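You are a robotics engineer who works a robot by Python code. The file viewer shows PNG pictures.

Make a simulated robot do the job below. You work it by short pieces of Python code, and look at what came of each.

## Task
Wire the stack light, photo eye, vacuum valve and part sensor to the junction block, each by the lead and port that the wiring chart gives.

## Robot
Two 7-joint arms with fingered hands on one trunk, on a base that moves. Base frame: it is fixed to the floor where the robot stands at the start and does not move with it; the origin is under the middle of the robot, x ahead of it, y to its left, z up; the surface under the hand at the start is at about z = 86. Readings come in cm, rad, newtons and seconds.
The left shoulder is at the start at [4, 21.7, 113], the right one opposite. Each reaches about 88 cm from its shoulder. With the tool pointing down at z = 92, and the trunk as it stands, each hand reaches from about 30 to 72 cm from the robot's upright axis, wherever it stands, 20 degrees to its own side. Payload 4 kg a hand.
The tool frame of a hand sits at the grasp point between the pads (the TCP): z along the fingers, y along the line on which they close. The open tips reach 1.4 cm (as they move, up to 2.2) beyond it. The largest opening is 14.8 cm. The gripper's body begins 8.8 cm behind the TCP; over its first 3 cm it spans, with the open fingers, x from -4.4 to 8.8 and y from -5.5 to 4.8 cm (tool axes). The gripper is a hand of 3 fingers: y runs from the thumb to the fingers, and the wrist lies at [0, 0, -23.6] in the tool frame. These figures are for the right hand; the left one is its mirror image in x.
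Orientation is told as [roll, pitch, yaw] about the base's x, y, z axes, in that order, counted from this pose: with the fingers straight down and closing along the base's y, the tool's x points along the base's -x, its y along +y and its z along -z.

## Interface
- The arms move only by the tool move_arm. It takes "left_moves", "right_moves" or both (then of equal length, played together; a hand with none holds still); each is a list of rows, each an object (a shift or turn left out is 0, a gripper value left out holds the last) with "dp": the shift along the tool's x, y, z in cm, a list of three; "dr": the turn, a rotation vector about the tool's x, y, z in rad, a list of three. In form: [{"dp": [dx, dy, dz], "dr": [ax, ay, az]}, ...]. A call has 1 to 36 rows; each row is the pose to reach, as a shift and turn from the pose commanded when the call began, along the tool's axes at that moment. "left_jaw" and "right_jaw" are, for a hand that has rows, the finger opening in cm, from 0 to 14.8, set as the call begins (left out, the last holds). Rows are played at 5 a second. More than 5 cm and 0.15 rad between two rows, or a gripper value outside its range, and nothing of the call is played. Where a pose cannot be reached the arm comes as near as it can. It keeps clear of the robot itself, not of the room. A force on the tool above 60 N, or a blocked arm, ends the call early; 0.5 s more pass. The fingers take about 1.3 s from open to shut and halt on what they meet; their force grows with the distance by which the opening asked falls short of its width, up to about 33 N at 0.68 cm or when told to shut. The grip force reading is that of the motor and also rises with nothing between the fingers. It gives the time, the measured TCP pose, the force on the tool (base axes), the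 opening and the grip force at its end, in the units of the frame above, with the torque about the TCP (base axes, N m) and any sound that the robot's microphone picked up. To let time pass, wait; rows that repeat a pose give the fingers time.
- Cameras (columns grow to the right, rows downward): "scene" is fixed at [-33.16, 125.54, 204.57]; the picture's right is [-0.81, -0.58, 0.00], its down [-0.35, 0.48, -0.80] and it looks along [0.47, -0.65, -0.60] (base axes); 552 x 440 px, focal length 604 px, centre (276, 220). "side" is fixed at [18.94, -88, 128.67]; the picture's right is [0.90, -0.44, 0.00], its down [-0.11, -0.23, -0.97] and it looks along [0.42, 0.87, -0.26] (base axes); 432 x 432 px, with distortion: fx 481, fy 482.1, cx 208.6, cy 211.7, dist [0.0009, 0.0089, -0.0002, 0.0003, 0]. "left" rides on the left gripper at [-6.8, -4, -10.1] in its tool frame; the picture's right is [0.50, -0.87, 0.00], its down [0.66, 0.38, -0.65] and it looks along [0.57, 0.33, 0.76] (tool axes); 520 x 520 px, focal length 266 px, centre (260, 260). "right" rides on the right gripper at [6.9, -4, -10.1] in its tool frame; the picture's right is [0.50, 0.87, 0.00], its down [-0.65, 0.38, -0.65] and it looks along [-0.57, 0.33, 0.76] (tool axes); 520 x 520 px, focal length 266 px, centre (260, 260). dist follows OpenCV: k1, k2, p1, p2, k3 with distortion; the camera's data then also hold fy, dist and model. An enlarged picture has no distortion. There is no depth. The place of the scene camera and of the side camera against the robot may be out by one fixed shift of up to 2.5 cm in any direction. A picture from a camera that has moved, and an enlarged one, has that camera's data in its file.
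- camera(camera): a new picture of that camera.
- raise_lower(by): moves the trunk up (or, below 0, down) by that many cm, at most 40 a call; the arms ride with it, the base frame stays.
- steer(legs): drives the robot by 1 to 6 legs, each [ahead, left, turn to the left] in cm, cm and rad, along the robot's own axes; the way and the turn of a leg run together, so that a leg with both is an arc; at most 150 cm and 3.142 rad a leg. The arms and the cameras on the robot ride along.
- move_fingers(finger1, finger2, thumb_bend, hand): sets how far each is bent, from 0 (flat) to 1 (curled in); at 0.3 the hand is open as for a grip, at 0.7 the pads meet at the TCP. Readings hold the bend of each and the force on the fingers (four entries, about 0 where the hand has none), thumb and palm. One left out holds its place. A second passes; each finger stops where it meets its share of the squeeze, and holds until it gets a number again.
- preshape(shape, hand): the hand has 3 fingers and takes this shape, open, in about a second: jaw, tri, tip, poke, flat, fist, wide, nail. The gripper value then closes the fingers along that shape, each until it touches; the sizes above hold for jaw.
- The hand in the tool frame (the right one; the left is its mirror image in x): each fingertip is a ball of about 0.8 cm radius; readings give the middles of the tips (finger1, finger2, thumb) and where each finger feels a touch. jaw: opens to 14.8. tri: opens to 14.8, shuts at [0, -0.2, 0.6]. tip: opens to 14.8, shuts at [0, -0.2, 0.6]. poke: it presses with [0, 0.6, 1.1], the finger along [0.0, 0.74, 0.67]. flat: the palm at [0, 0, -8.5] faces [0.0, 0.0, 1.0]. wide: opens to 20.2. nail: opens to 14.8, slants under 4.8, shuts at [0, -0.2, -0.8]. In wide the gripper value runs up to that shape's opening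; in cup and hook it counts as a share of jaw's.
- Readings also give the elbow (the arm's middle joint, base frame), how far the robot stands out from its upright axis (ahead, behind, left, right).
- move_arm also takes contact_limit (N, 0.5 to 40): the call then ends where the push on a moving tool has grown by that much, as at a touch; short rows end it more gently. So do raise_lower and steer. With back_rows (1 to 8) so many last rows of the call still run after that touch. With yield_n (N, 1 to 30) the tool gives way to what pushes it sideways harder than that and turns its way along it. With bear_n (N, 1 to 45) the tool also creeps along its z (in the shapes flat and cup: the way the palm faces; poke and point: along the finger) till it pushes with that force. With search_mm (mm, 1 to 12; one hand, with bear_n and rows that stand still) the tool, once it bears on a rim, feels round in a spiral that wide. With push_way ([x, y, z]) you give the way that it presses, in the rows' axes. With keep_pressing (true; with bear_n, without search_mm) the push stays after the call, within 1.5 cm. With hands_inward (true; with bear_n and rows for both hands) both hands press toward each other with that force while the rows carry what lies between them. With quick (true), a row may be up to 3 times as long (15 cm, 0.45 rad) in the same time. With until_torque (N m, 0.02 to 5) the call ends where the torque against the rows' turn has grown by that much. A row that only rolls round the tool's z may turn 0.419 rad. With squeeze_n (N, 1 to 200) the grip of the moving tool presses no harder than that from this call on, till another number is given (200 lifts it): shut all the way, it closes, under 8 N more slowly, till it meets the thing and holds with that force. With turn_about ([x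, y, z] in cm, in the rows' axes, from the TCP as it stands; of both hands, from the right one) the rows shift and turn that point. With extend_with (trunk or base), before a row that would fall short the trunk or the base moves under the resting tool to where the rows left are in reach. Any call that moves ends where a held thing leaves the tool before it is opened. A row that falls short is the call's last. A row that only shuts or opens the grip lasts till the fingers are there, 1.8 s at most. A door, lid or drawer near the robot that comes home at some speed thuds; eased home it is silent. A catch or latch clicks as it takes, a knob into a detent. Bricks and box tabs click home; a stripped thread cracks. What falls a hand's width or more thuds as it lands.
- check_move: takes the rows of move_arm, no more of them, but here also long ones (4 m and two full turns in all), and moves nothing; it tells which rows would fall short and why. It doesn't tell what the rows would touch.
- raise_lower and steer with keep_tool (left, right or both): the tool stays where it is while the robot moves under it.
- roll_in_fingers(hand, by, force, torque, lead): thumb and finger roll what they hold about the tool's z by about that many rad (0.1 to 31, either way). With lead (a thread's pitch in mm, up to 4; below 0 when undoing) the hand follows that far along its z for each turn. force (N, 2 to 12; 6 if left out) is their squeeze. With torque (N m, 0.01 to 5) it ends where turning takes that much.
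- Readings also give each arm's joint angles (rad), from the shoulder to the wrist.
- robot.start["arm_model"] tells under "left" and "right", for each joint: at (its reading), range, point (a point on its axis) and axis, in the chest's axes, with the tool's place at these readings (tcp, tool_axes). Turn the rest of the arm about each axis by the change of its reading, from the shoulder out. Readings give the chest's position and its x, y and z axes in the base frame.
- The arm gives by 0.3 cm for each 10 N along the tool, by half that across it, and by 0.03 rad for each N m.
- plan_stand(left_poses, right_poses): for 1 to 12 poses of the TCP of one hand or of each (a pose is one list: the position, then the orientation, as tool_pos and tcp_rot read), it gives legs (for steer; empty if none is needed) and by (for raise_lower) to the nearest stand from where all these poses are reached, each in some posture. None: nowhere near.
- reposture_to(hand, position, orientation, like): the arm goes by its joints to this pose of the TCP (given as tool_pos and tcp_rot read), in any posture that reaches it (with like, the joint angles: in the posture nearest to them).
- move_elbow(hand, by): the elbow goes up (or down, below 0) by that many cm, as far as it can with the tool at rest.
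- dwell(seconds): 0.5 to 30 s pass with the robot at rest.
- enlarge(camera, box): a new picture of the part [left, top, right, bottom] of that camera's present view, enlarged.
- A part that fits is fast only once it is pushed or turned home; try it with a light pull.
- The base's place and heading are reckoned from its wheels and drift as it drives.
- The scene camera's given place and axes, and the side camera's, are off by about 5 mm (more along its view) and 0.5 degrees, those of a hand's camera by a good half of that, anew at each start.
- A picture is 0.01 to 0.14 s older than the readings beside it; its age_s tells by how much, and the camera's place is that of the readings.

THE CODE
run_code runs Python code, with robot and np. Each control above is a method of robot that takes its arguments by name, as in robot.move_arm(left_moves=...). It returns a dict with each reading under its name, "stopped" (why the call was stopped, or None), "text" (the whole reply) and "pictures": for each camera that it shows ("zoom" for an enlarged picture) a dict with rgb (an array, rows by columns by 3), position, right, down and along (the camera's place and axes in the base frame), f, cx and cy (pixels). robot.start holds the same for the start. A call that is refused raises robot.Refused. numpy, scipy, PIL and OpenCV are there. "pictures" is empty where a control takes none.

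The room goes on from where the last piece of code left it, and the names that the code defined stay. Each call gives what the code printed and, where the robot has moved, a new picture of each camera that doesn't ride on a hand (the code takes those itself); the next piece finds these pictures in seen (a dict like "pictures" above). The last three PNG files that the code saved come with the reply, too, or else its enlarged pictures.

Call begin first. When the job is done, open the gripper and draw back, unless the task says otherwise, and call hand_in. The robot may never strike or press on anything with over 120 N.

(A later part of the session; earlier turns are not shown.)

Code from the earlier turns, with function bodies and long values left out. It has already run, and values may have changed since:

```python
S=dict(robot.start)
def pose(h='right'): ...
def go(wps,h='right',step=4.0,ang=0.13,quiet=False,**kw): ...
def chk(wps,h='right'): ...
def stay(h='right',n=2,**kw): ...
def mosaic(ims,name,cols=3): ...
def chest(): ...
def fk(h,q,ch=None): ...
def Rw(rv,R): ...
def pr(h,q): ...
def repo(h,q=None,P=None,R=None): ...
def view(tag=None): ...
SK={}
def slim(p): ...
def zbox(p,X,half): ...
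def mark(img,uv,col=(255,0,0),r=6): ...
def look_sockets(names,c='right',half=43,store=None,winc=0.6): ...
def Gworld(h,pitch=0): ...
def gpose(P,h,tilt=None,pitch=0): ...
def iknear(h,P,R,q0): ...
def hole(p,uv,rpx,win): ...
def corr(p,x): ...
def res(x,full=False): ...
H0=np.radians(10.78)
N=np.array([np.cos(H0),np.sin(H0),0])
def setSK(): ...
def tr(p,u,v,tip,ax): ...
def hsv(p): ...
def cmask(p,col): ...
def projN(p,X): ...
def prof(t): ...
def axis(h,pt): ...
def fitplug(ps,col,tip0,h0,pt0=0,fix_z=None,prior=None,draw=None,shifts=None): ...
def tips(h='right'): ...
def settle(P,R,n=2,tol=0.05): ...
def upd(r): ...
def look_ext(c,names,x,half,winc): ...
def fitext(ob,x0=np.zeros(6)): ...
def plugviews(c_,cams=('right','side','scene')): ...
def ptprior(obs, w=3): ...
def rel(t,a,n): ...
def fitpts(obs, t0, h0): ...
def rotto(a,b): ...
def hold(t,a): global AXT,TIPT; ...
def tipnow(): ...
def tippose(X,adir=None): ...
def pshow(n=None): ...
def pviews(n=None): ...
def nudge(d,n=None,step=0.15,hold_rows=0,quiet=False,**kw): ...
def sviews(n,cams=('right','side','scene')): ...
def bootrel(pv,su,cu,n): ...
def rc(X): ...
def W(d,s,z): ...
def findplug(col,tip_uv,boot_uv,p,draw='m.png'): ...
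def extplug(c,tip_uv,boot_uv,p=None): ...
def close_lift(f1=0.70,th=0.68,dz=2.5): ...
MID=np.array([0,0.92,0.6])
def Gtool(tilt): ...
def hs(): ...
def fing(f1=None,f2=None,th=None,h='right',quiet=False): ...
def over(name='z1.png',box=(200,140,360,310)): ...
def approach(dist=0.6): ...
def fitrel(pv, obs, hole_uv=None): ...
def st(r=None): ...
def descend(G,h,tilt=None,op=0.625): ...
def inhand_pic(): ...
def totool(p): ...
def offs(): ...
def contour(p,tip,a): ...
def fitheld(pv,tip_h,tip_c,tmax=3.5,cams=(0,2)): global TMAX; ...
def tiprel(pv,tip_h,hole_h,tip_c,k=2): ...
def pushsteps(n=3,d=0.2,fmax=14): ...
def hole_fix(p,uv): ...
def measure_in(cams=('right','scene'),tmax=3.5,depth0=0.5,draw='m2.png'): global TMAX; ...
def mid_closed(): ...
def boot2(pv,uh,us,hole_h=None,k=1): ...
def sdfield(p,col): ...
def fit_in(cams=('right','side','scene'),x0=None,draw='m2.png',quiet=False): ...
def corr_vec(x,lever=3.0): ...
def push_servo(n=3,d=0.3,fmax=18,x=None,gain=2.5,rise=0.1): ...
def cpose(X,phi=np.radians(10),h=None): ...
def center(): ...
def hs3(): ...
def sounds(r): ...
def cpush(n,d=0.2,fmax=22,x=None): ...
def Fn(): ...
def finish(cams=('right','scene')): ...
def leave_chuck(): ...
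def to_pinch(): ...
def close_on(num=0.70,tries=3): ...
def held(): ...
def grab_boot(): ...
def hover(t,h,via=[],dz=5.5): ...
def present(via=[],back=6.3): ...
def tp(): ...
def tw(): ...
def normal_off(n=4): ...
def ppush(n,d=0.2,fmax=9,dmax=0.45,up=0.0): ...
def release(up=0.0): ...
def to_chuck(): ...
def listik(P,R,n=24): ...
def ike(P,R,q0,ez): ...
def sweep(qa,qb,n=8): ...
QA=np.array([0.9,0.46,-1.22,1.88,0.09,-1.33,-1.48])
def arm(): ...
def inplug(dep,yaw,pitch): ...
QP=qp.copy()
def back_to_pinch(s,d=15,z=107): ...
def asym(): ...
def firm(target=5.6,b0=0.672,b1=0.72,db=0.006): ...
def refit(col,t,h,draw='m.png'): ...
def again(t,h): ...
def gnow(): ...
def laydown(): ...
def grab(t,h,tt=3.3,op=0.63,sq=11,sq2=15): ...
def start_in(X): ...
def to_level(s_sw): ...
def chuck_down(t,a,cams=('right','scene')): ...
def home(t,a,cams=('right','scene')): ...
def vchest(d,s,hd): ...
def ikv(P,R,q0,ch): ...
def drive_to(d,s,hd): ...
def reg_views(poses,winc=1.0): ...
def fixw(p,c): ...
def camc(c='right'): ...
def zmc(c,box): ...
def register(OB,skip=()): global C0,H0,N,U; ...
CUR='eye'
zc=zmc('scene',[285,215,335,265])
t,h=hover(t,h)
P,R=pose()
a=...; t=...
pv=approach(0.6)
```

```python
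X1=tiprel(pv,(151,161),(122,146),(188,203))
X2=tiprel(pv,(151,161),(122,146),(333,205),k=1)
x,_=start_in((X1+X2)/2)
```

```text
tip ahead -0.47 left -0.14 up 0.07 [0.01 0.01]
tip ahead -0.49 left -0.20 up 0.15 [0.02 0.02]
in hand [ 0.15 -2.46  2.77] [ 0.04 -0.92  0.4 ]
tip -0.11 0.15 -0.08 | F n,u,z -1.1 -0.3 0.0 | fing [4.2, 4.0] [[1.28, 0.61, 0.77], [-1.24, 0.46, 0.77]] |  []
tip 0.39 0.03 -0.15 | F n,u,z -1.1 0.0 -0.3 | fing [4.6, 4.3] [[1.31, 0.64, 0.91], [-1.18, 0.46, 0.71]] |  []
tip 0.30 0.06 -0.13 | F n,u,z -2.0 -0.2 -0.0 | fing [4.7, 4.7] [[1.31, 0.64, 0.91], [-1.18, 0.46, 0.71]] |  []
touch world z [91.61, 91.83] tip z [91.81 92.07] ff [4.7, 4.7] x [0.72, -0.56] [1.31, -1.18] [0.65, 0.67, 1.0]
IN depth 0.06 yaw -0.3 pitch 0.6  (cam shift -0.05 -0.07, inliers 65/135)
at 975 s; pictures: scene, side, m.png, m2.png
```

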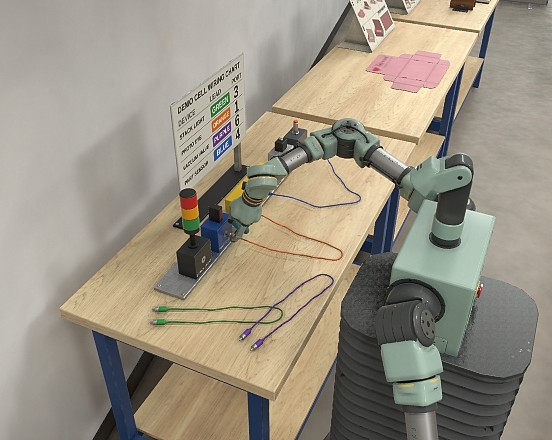

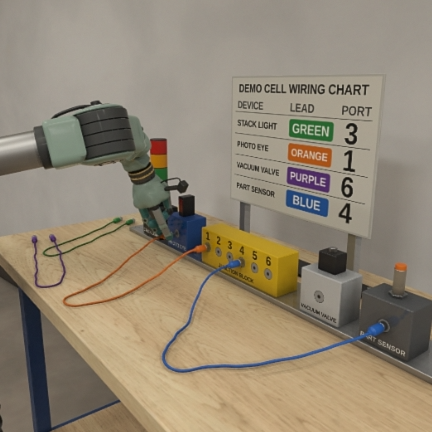

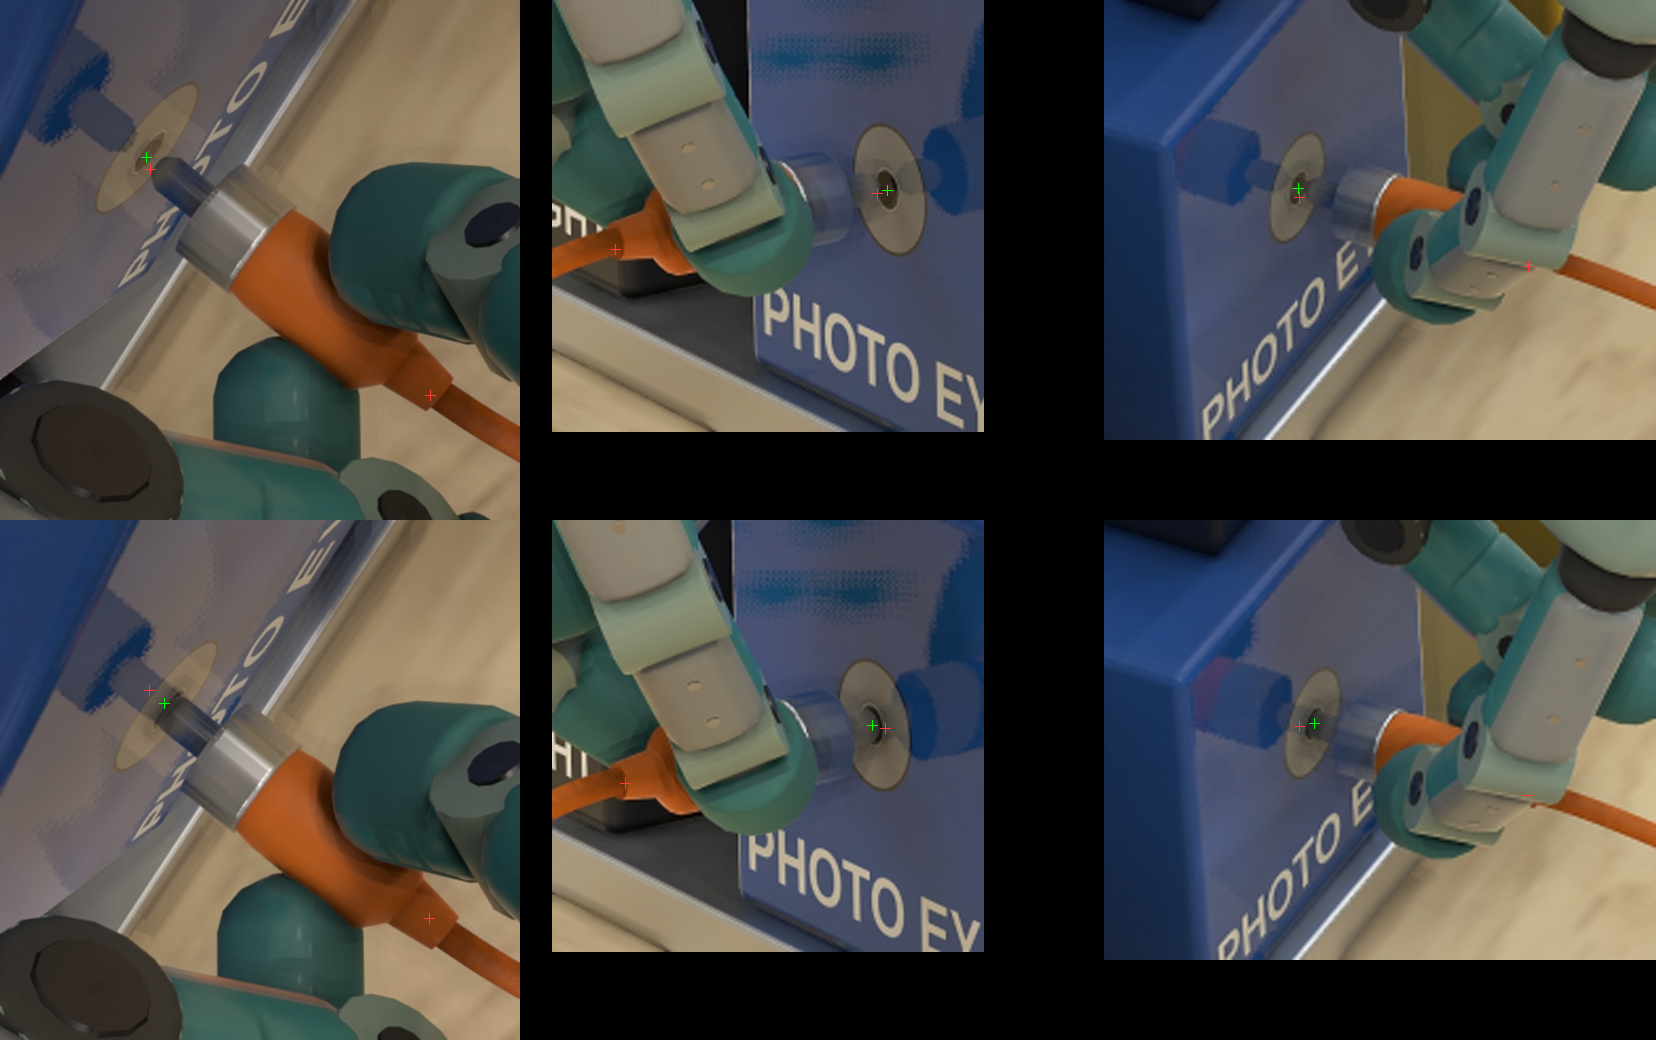

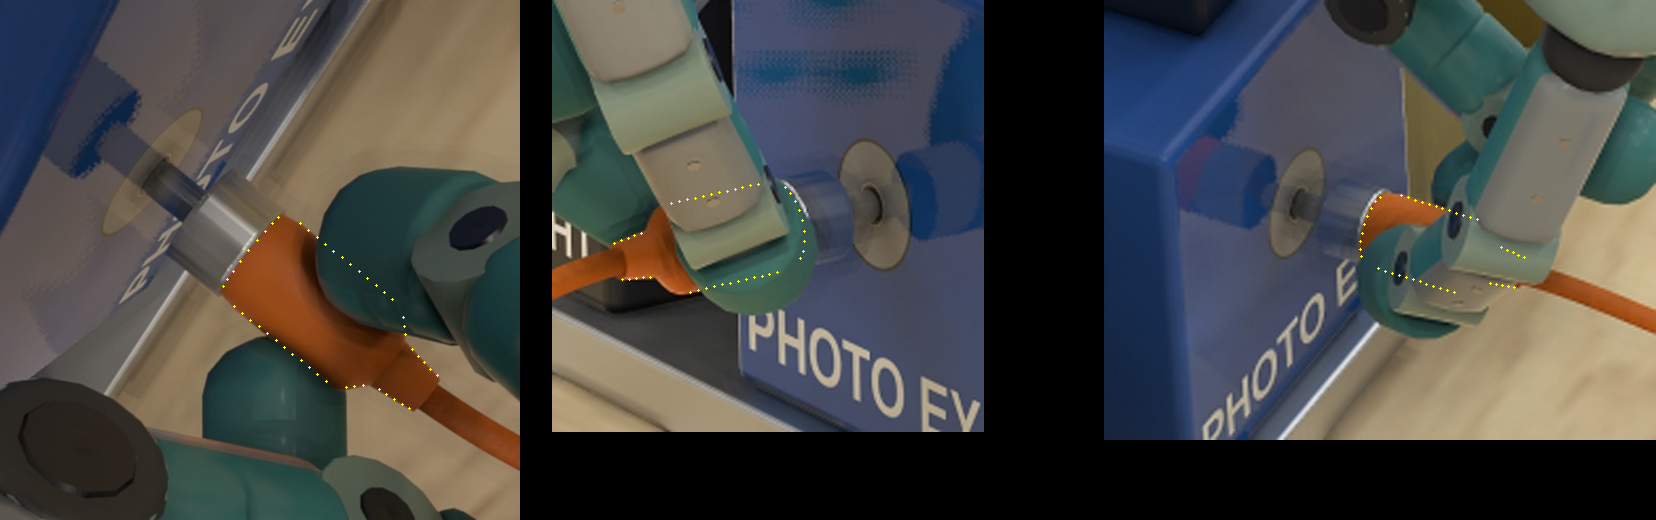

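```python
nudge(N*0.12,n=1,hold_rows=2); tw()
def boost(sq=20):
    stay(n=1,squeeze_n=sq); fing(0.70,0.70,quiet=True); stay(n=2); st(); tw(); print('asym %.2f %.2f %.2f'%asym()); return fit_in()
x,_=boost(20)
```

```text
tip 0.43 0.08 -0.05 | F n,u,z -2.4 -0.3 0.0 | fing [4.9, 4.7] [[1.32, 0.68, 0.95], [-1.18, 0.58, 0.81]] |  []
touch world z [91.85, 91.78] tip z [91.84 92.01] ff [4.9, 4.7] x [0.7, -0.55] [1.32, -1.18] [0.65, 0.66, 1.0]
tip 0.47 0.05 -0.08 | F n,u,z -2.5 -0.6 -0.1 | fing [8.0, 7.1] [[1.59, 0.51, 0.98], [-0.9, 0.6, 0.74]] |  []
touch world z [91.78, 91.82] tip z [91.84 92.03] ff [8.0, 7.1] x [0.98, -0.2] [1.59, -0.9] [0.64, 0.68, 1.0]
asym 0.69 -0.09 0.24
IN depth 0.16 yaw 4.8 pitch -0.2  (cam shift -0.09 0.09, inliers 58/135)
at 977 s; pictures: scene, side, m2.png
```

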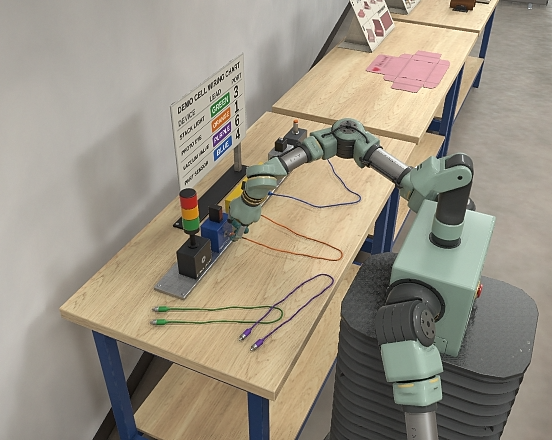

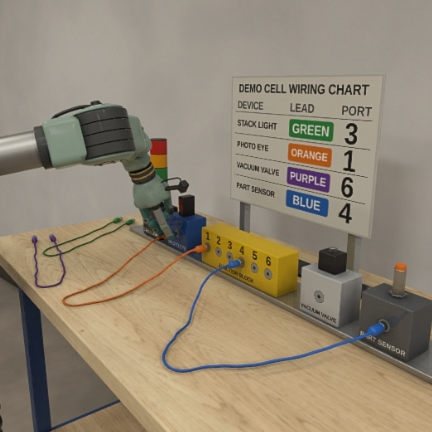

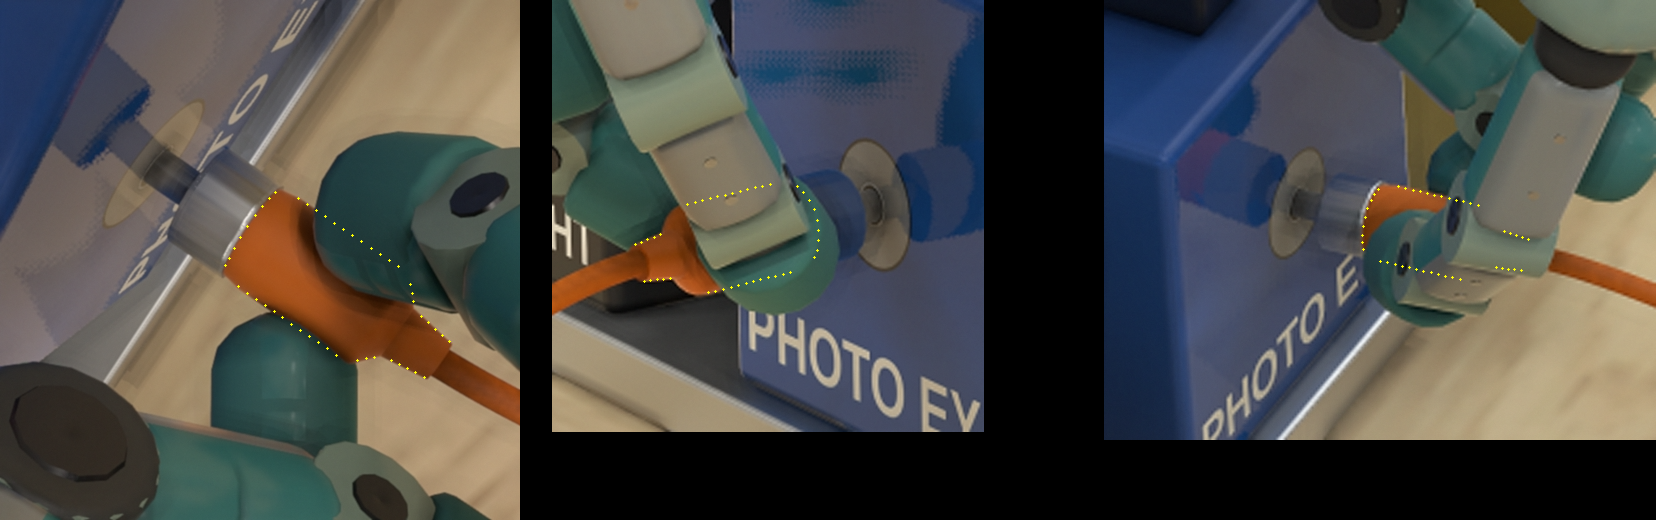

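```python
def ppush(n,x,d=0.2,fmax=8.5,dmax=0.42,lev=2.0):
    for i in range(n):
        c_=corr_vec(x,lev); c_=c_*min(1,0.2/max(1e-6,np.linalg.norm(c_)))
        r=nudge(N*d+c_,n=2,hold_rows=2)
        if not held(): print('LOST'); break
        x,_=fit_in()
        if -Fn()>fmax or x[0]>dmax or S.get('stopped'): break
    return x
x=ppush(6,x)
```

```text
tip 0.65 0.11 -0.05 | F n,u,z -4.0 -1.2 -0.2 | fing [8.3, 6.7] [[1.6, 0.65, 0.92], [-0.86, 0.76, 0.64]] |  []
IN depth 0.19 yaw 4.1 pitch 0.4  (cam shift 0.05 -0.15, inliers 58/135)
tip 0.54 0.46 -0.26 | F n,u,z -5.3 -1.2 0.6 | fing [8.8, 6.8] [[1.61, 0.79, 0.86], [-0.86, 0.76, 0.64]] |  []
IN depth 0.25 yaw -0.3 pitch 1.4  (cam shift 0.01 -0.16, inliers 57/135)
tip 0.74 0.44 -0.15 | F n,u,z -6.4 -1.1 0.5 | fing [8.9, 7.1] [[1.61, 0.79, 0.86], [-0.86, 0.76, 0.64]] |  []
IN depth 0.32 yaw 0.2 pitch 0.1  (cam shift 0.02 0.04, inliers 55/135)
tip 0.97 0.19 -0.10 | F n,u,z -8.2 -1.0 0.5 | fing [9.0, 7.5] [[1.68, 0.92, 1.05], [-0.7, 0.79, 0.71]] |  []
IN depth 0.37 yaw 0.7 pitch 0.8  (cam shift -0.06 -0.01, inliers 53/135)
tip 1.26 0.33 -0.09 | F n,u,z -9.7 -0.8 0.7 | fing [9.2, 7.8] [[1.74, 1.0, 1.05], [-0.74, 0.85, 0.72]] |  []
IN depth 0.41 yaw 1.7 pitch 1.3  (cam shift -0.16 -0.09, inliers 59/135)
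at 982 s; pictures: scene, side, m2.png
```

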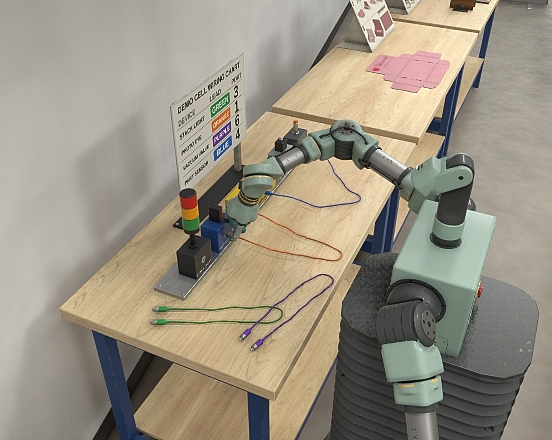

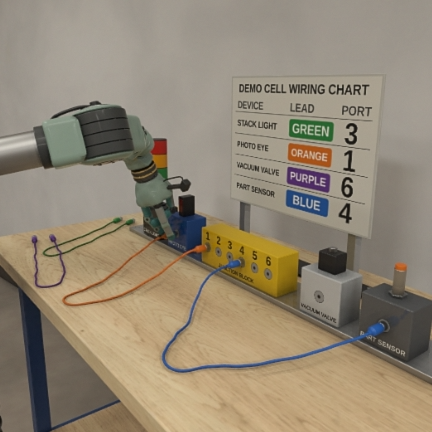

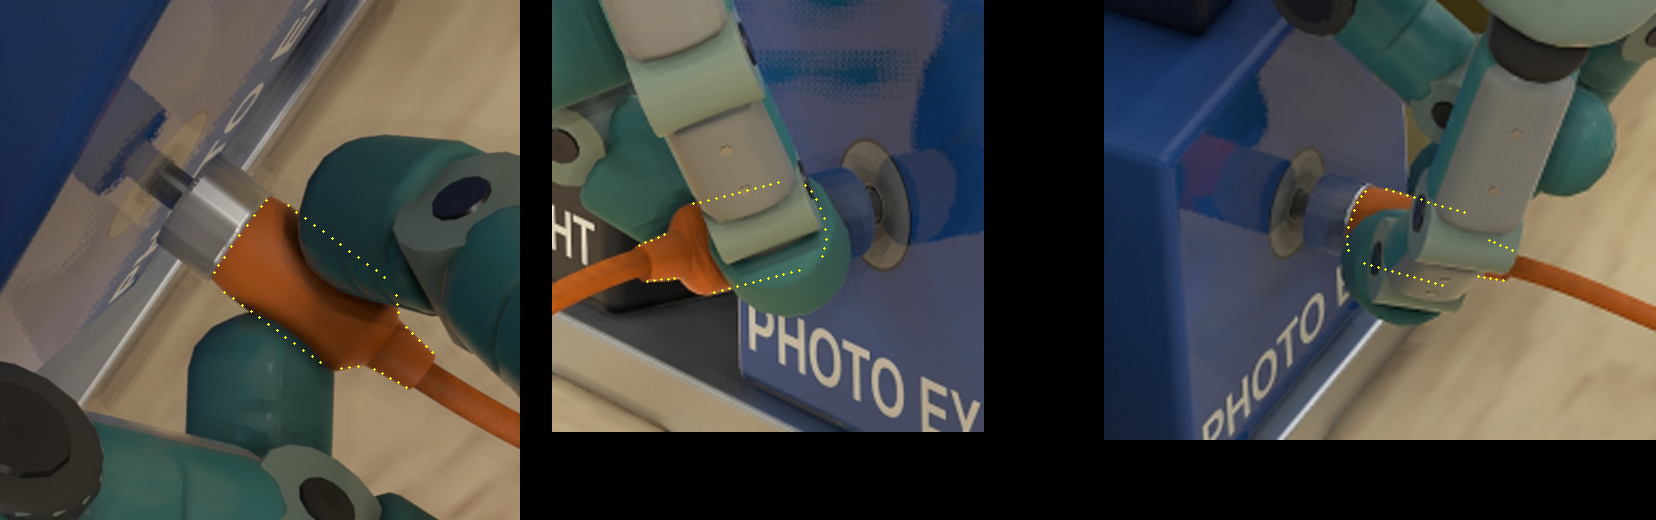

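```python
def safe_sweep(qa,qb,dmin=7.5):
    m=[rc(fk('right',qa+(qb-qa)*u)[0]) for u in np.linspace(0,1,17)]; m=np.array(m)
    print('sweep d %.0f..%.0f s %.0f..%.0f z %.0f..%.0f'%(m[:,0].min(),m[:,0].max(),m[:,1].min(),m[:,1].max(),m[:,2].min(),m[:,2].max()),'to',np.round(qb,2))
    assert m[:,0].min()>dmin and m[:,2].min()>103
def to_level(s_sw):
    to_chuck()
    go([gpose(W(15,s_sw,107),H0)],step=3,ang=0.1,quiet=True)
    qc,e=ike(*cpose(W(11,s_sw,107)),QA,110); assert e<0.1; safe_sweep(np.array(S['right_joint angles']),qc)
    repo('right',qc)
def back_to_pinch(s,d=15,z=107):
    go([cpose(W(d-4,s,z))],step=3,ang=0.1,quiet=True); arm()
    q,e=iknear('right',*gpose(W(d,s,z),H0),QP); assert e<0.1; safe_sweep(np.array(S['right_joint angles']),q)
    repo('right',q); to_pinch()
def above():
    r=chk([cpose(SK[CUR]-N*5+[0,0,9]),cpose(SK[CUR]-N*3+[0,0,4]),cpose(SK[CUR]-N*2.0)])
    assert 'fall short' not in r['text']
    go([cpose(SK[CUR]-N*5+[0,0,9])],step=2,ang=0.1,quiet=True); arm()
    go([cpose(SK[CUR]-N*3+[0,0,4])],step=1.5,ang=0.1,quiet=True,contact_limit=5); arm()
    p=camc(); mosaic([p['rgb'],zmc('scene',zbox(camc('scene'),SK[CUR]-N*7,30))['rgb']],'m.png',2)
x,(tin,ain)=release()
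assert x[0]>0.3
to_level(12); above()
```

```text
tip 0.97 0.45 -0.05 | F n,u,z -6.0 -0.4 0.0 | fing [7.7, 6.5] [[1.74, 0.85, 1.01], [-0.66, 0.8, 0.67]] |  []
tip 0.87 0.39 -0.13 | F n,u,z -3.0 -0.8 -0.3 | fing [7.5, 6.3] [[1.71, 0.67, 1.0], [-0.61, 0.73, 0.59]] |  []
tip 0.84 0.41 -0.15 | F n,u,z -2.3 -1.3 -0.4 | fing [7.7, 6.2] [[1.71, 0.67, 1.0], [-0.63, 0.67, 0.6]] |  []
IN depth 0.41 yaw 1.3 pitch 0.3  (cam shift -0.10 -0.01, inliers 56/135)
no touch [0.0, 0.0]
bend [0.61, 0.61, 1.0] tips [[2.11, 1.23, 0.71], [-2.13, 1.28, 0.64]] ff [0.0, 0.0] 0.1 touch None F [-0.6, -0.36, -0.07] z [91.73 91.78]
IN depth 0.42 yaw 0.9 pitch 0.9  (cam shift -0.09 -0.03, inliers 79/135)
[0.62, 0.62, 0.6] [[2.03, 1.12, 0.49], [-2.01, 1.21, 0.47], [-0.02, -2.63, 0.6]] 3.51
sweep d 10..22 s 12..35 z 106..122 to [ 1.43  1.03 -1.46  2.48  0.67 -1.77 -1.09]
right pos [53.92, 6.3, 106.99] rot [-1.392, 0.003, 1.759] F [0.4, -0.1, -0.2] w 3.61 g 0.0 stop None t 1003.0
  q [1.401, 1.031, -1.428, 2.499, 0.681, -1.775, -1.11] elbow [30.08, -26.02, 109.62]
every row is in reach
right fingertips at the last pose, as now bent (base frame): [[61.7, 16.9, 90.4], [60.9, 21.2, 90.4], [61.9, 19.2, 94.2]]
q [1.265, 0.632, -1.485, 2.208, 0.529, -1.908, -1.026] elbow [ 32.1  -4.7 103.6] wrist [ 29.2  23.  104.8] F [-0.2, -0.1, -0.5] None
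q [1.215, 0.618, -1.569, 2.08, 0.368, -1.775, -0.995] elbow [ 32.4  -4.5 101.8] wrist [27.2 23.  99.9] F [0.0, 0.2, 0.6] None
at 1008 s; pictures: scene, side, m2.png, m.png
```

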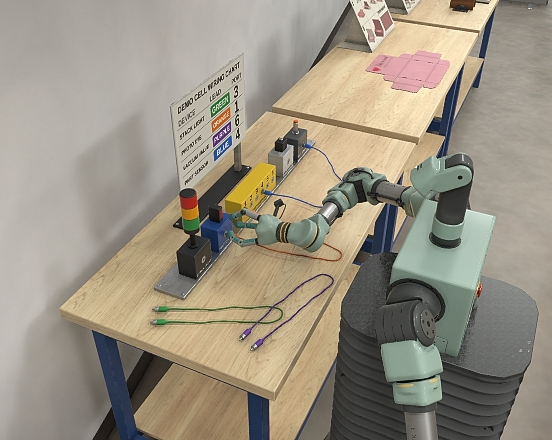

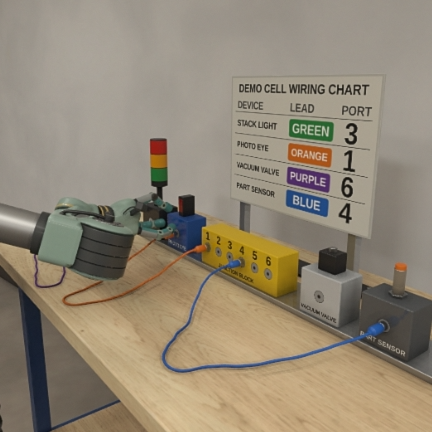

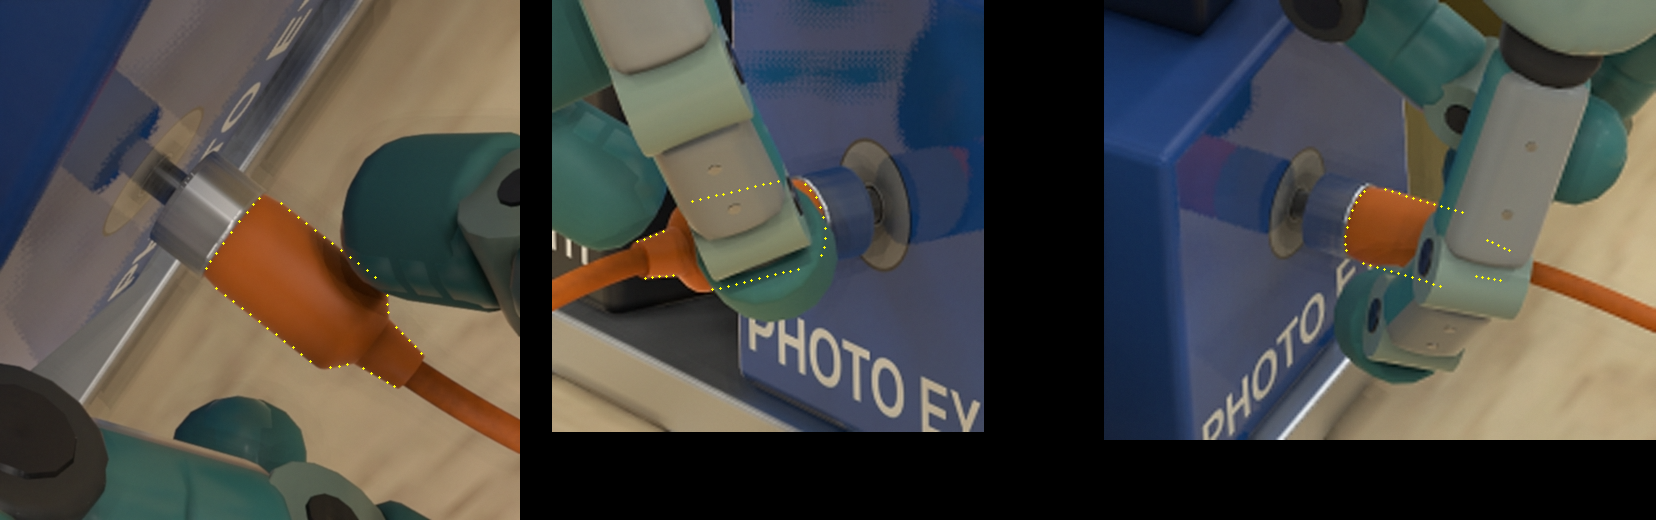

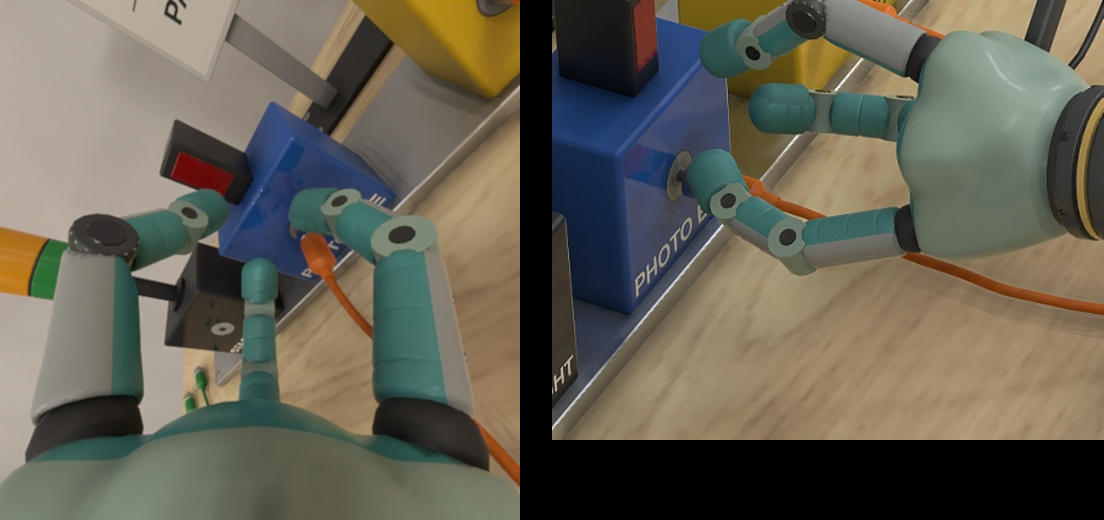

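```python
x,(t,a)=chuck_down(tin,ain)
if x[0]>0.28 and np.linalg.norm(t-a*3.3-center())<0.45:
    ok=home(t,a); print(ok)
    if ok: leave_chuck()
```

```text
q [1.182, 0.614, -1.6, 2.042, 0.293, -1.728, -0.981] elbow [ 32.9  -4.1 100.7] wrist [27.  22.9 97.5] F [-1.2, -0.1, 1.2] None
q [1.154, 0.613, -1.616, 2.021, 0.248, -1.71, -0.965] elbow [ 32.9  -4.1 100. ] wrist [27.2 22.8 95.9] F [-1.0, 0.2, -0.5] None
tips [[2.2, 1.23, 0.6], [-2.21, 1.32, 0.63], [-0.02, -2.63, 0.6]] ff [0.0, 0.1, 0.1, 0.0, 0.0, 0.0] w 3.61 F nuz -0.9 0.4 -0.5 T [0.02, 0.01, 0.01]
IN depth 0.41 yaw 1.0 pitch 0.5  (cam shift 0.02 -0.16, inliers 84/86)
centre off [ 0.16 -0.03 -0.01]
tips [[0.98, 0.62, 0.52], [-1.04, 0.52, 0.65], [-0.01, -1.33, 0.53]] ff [15.2, 15.9, 0.1, 0.0, 16.5, 0.0] w 1.07 F nuz 0.2 0.1 0.1 T [-0.01, -0.03, -0.04]
IN depth 0.40 yaw 1.3 pitch -0.4  (cam shift -0.06 0.01, inliers 39/86)
tips [[0.98, 0.62, 0.52], [-1.04, 0.52, 0.65], [-0.1, -1.21, 0.51]] ff [21.6, 22.6, 0.1, 0.0, 23.8, 0.0] w 1.17 F nuz -2.5 0.3 0.5 T [-0.03, -0.02, 0.04]
   []
IN depth 0.23 yaw 0.6 pitch 0.4  (cam shift 0.01 -0.08, inliers 33/86)
tips [[0.98, 0.62, 0.52], [-1.04, 0.52, 0.65], [-0.1, -1.21, 0.51]] ff [22.3, 23.7, 0.0, 0.0, 24.8, 0.0] w 1.16 F nuz -5.6 0.2 0.8 T [-0.02, -0.04, 0.03]
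   []
IN depth 0.39 yaw 0.6 pitch -0.0  (cam shift -0.04 -0.18, inliers 39/86)
tips [[0.98, 0.62, 0.52], [-1.04, 0.52, 0.65], [-0.1, -1.21, 0.51]] ff [22.5, 23.9, 0.0, 0.1, 25.1, 0.1] w 1.16 F nuz -9.0 -0.0 1.1 T [0.0, -0.04, -0.02]
   []
IN depth 0.39 yaw -0.1 pitch 0.0  (cam shift 0.07 -0.08, inliers 42/86)
tips [[0.98, 0.62, 0.52], [-1.04, 0.52, 0.65], [-0.1, -1.21, 0.51]] ff [23.5, 24.6, 0.1, 0.0, 26.1, 0.1] w 1.18 F nuz -12.2 -0.3 1.6 T [-0.01, -0.06, -0.01]
   []
IN depth 0.46 yaw -0.6 pitch 0.2  (cam shift 0.07 0.04, inliers 42/86)
tips [[0.98, 0.62, 0.52], [-1.04, 0.52, 0.65], [-0.1, -1.21, 0.51]] ff [23.2, 24.6, 0.0, 0.0, 26.2, 0.0] w 1.18 F nuz -10.7 -0.3 1.3 T [-0.01, -0.05, 0.0]
   ['heard: snap']
IN depth 0.76 yaw -0.7 pitch 0.4  (cam shift 0.06 -0.05, inliers 43/86)
tips [[0.98, 0.62, 0.52], [-1.04, 0.52, 0.65], [-0.1, -1.21, 0.51]] ff [22.7, 24.9, 0.1, 0.1, 26.7, 0.0] w 1.18 F nuz -10.6 0.0 1.3 T [0.03, -0.05, -0.02]
[]
tips [[0.98, 0.62, 0.52], [-1.06, 0.68, 0.61], [0.1, -1.27, 0.55]] ff [19.8, 22.9, 0.0, 0.0, 22.6, 0.0] w 1.14 F nuz 3.3 2.3 -0.1 T [0.02, -0.02, 0.05]
IN depth 0.89 yaw 0.4 pitch -1.5  (cam shift 0.07 -0.06, inliers 41/86)
tips [[2.22, 1.24, 0.58], [-2.28, 1.3, 0.62], [0.02, -2.62, 0.62]] ff [0.1, 0.1, 0.0, 0.1, 0.0, 0.1] w 3.56 F nuz -0.7 0.8 -0.1 T [0.0, -0.03, -0.01]
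[]
IN depth 0.90 yaw 1.2 pitch -0.8  (cam shift -0.04 -0.08, inliers 79/86)
True
right pos [57.55, 18.11, 99.81] rot [-1.396, -0.002, 1.757] F [1.2, 0.1, 1.4] w 3.53 g 0.0 stop None t 1027.1
at 1027 s; pictures: scene, side, m2.png
```

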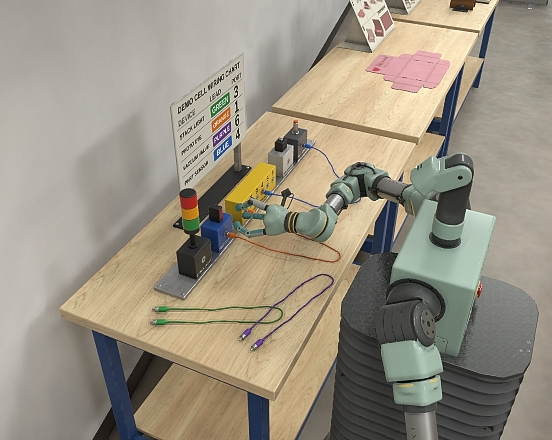

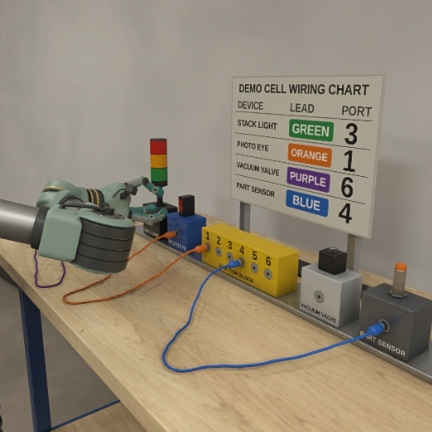

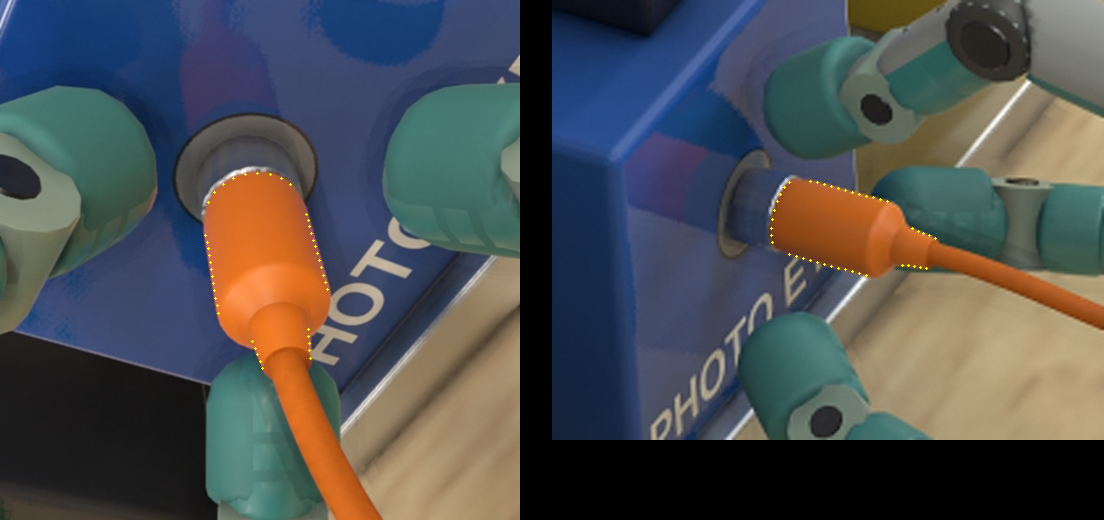

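```python
back_to_pinch(12)
COL='purple'; CUR='valve'
zP=zmc('scene',[230,295,290,355]); mosaic([zP['rgb']],'m.png',1)
t,h=extplug('scene',(125,331),(213,243),zP); print(rc(t),np.degrees(h))
fing(0.52,0.52,quiet=True)
go([gpose(W(20,35,102),np.radians(50))],step=3,ang=0.1,quiet=True); arm()
t,h=hover(t,h)
```

```text
q [1.388, 1.028, -1.417, 2.501, 0.675, -1.778, -1.107] elbow [ 40.9 -15.2 109.3] wrist [ 35.2  11.9 111.4] F [-1.0, 0.3, 0.1] None
sweep d 11..23 s 12..35 z 106..122 to [ 2.08  0.85 -1.72  1.95 -2.09  1.78  0.53]
right pos [51.28, 5.89, 107.84] rot [-0.418, 0.005, 1.754] F [-0.3, 0.0, -0.2] w 3.53 g 0.0 stop None t 1034.2
  q [2.094, 0.857, -1.719, 1.957, -2.093, 1.789, 0.536] elbow [30.96, -21.9, 124.9]
bend [0.47, 0.47, 1.0] tips [[4.4, 2.5, 0.6], [-4.29, 2.49, 0.61]] ff [0.0, 0.0] 0.0 touch None F [0.13, -0.07, 0.19] z [106.3  106.25]
[21.25 54.8  86.7 ] 90.25157381089355
q [1.899, 0.449, -1.567, 2.035, -2.037, 1.559, 0.483] elbow [ 29.7   1.2 123.9] wrist [ 27.5  29.2 124.9] F [-0.4, -0.1, -0.9] None
[1.665, 0.087, -1.623, 1.705, -1.948, 1.297, -0.11] [ 25.75  13.97 116.3 ] None
fit tip [36.5  46.69 86.7 ] head 89.3 pitch 0.0 med res 0.021 n [49]
score 0.026
[21.35 54.81 86.7 ] 89.32844927595143
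at 1044 s; pictures: scene, side, m.png, m2.png
```

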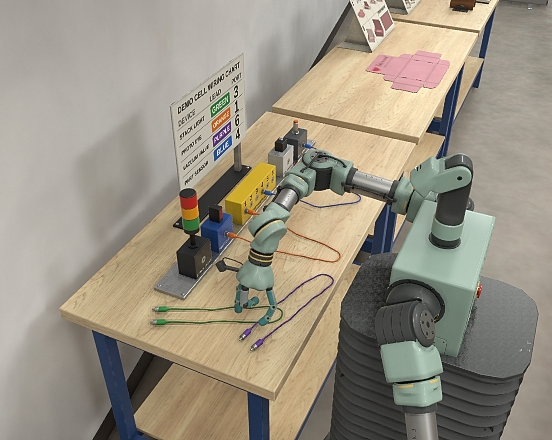

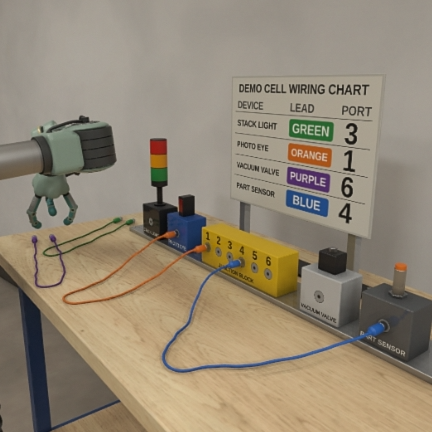

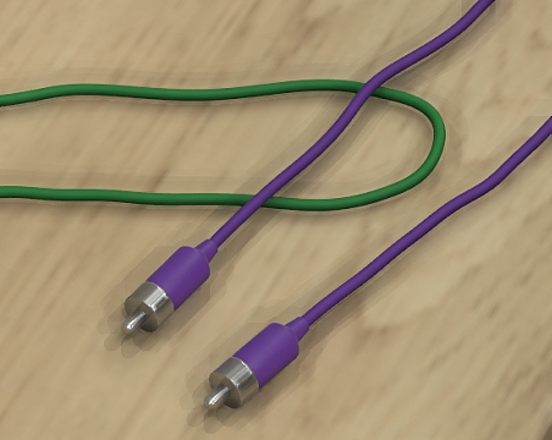

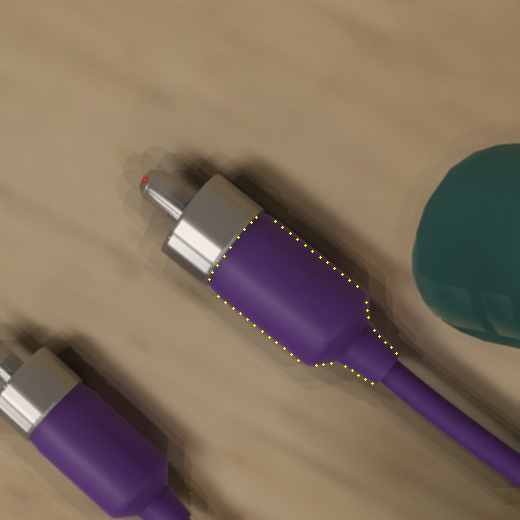

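```python
print(grab(t,h,sq2=14))
```

```text
touch world z [86.08, 86.13] tip z [87.01 86.99] ff [0.5, 1.7] x [1.39, -1.27] [1.73, -1.69] [0.64, 0.64, 1.0]
lat -0.11017993314943098 along -3.3498666926816165
touch world z [87.01, 86.81] tip z [87.15 86.97] ff [1.1, 1.0] x [0.7, -0.83] [1.23, -1.4] [0.66, 0.65, 1.0]
touch world z [86.81, 86.38] tip z [87.   87.05] ff [1.1, 2.9] x [0.63, -0.92] [1.41, -1.32] [0.66, 0.65, 1.0]
touch world z [86.82, 86.5] tip z [86.96 86.97] ff [3.0, 3.8] x [0.73, -0.86] [1.44, -1.34] [0.66, 0.66, 1.0]
touch world z [87.82, 87.83] tip z [87.98 87.91] ff [1.9, 1.8] x [0.73, -0.77] [1.2, -1.33] [0.65, 0.65, 1.0]
touch below tip [0.21 0.13] ff [2.8, 2.8] [[1.29, 0.56, 0.82], [-1.3, 0.59, 0.89]]
touch below tip [0.17 0.05] ff [4.4, 4.7] [[1.31, 0.63, 0.9], [-1.22, 0.47, 0.82]]
asym 0.09 0.16 0.08
True
at 1062 s; pictures: scene, side, m.png
```

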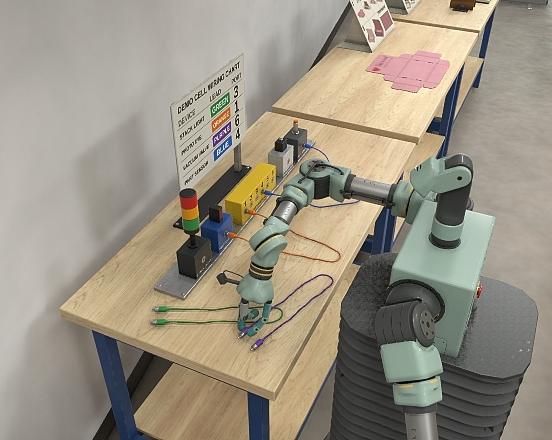

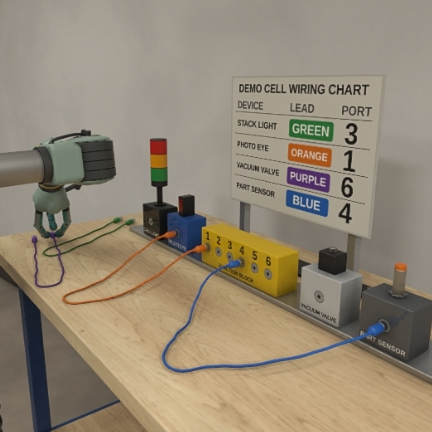

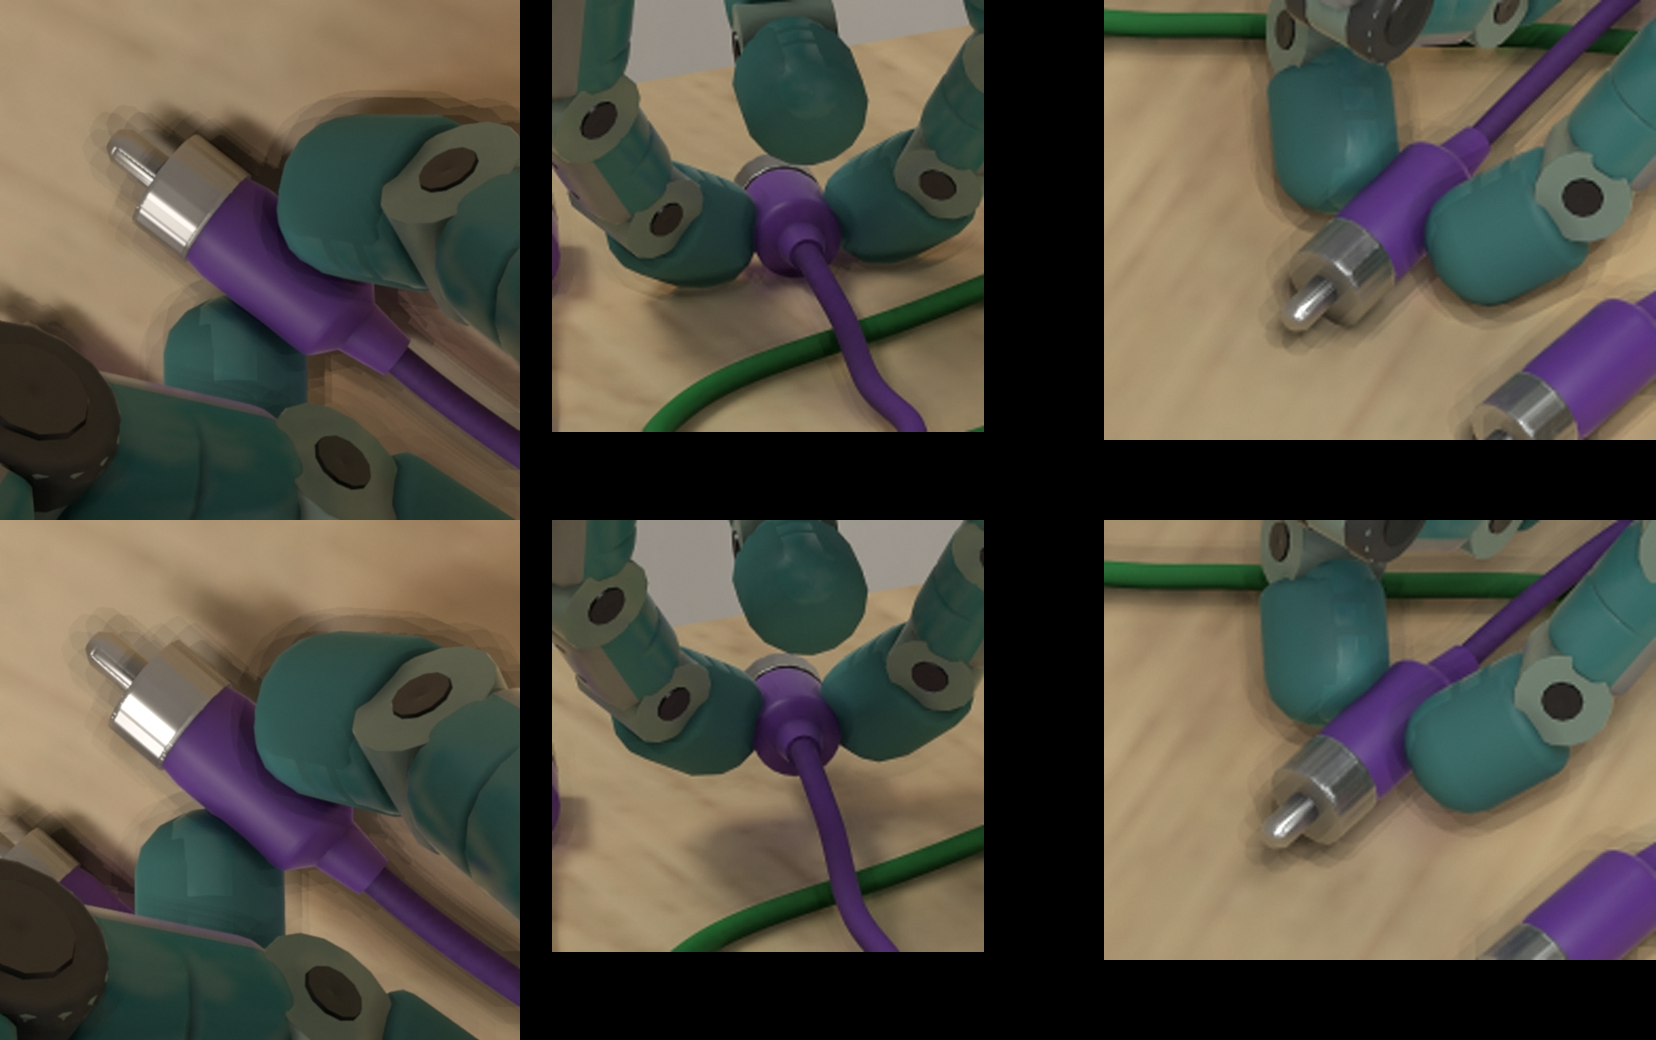

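```python
def wp(d,s,z,hd): return gpose(W(d,s,z),H0+np.radians(hd))
go([wp(19.5,52,89.5,60),wp(15,50,90.5,25),wp(13,42,91.5,0),wp(13,32,92.5,-15)],step=1.2,ang=0.06); tw(); arm()
```

```text
right pos [49.37, 25.64, 93.56] rot [-0.42, -0.006, 1.493] F [0.4, -0.5, -0.5] w 3.93 g 4.4 stop None t 1069.4
touch world z [92.25, 92.51] tip z [92.47 92.63] ff [4.3, 4.7] x [0.74, -0.58] [1.31, -1.22] [0.65, 0.67, 1.0]
q [1.766, 0.288, -1.747, 1.826, -2.398, 1.812, 1.253] elbow [ 26.8   6.7 119.1] wrist [ 22.3  34.2 115.2] F [0.4, -0.5, -0.5] None
at 1069 s; pictures: scene, side
```

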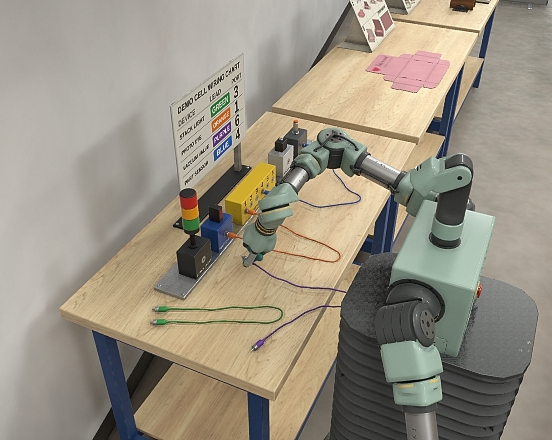

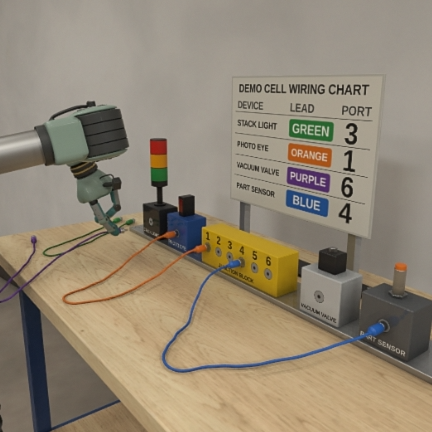

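```python
z0=zmc('scene',[240,240,380,360])
go([wp(13,22,93,-25),wp(13,12,93,-35)],step=1.2,ang=0.06); tw(); arm()
mosaic([z0['rgb'],zmc('scene',[240,220,380,360])['rgb']],'m.png',2)
```

```text
right pos [53.16, 6.12, 94.04] rot [-0.416, 0.007, 1.148] F [0.1, -0.8, 0.0] w 3.95 g 5.2 stop None t 1073.5
touch world z [92.75, 92.99] tip z [92.97 93.09] ff [4.1, 4.4] x [0.87, -0.63] [1.31, -1.22] [0.65, 0.67, 1.0]
q [1.82, 0.712, -1.82, 1.943, -2.421, 1.861, 1.251] elbow [ 33.2  -7.3 119.2] wrist [ 20.7  17.4 115.9] F [0.1, -0.8, 0.0] None
at 1073 s; pictures: scene, side, m.png
```

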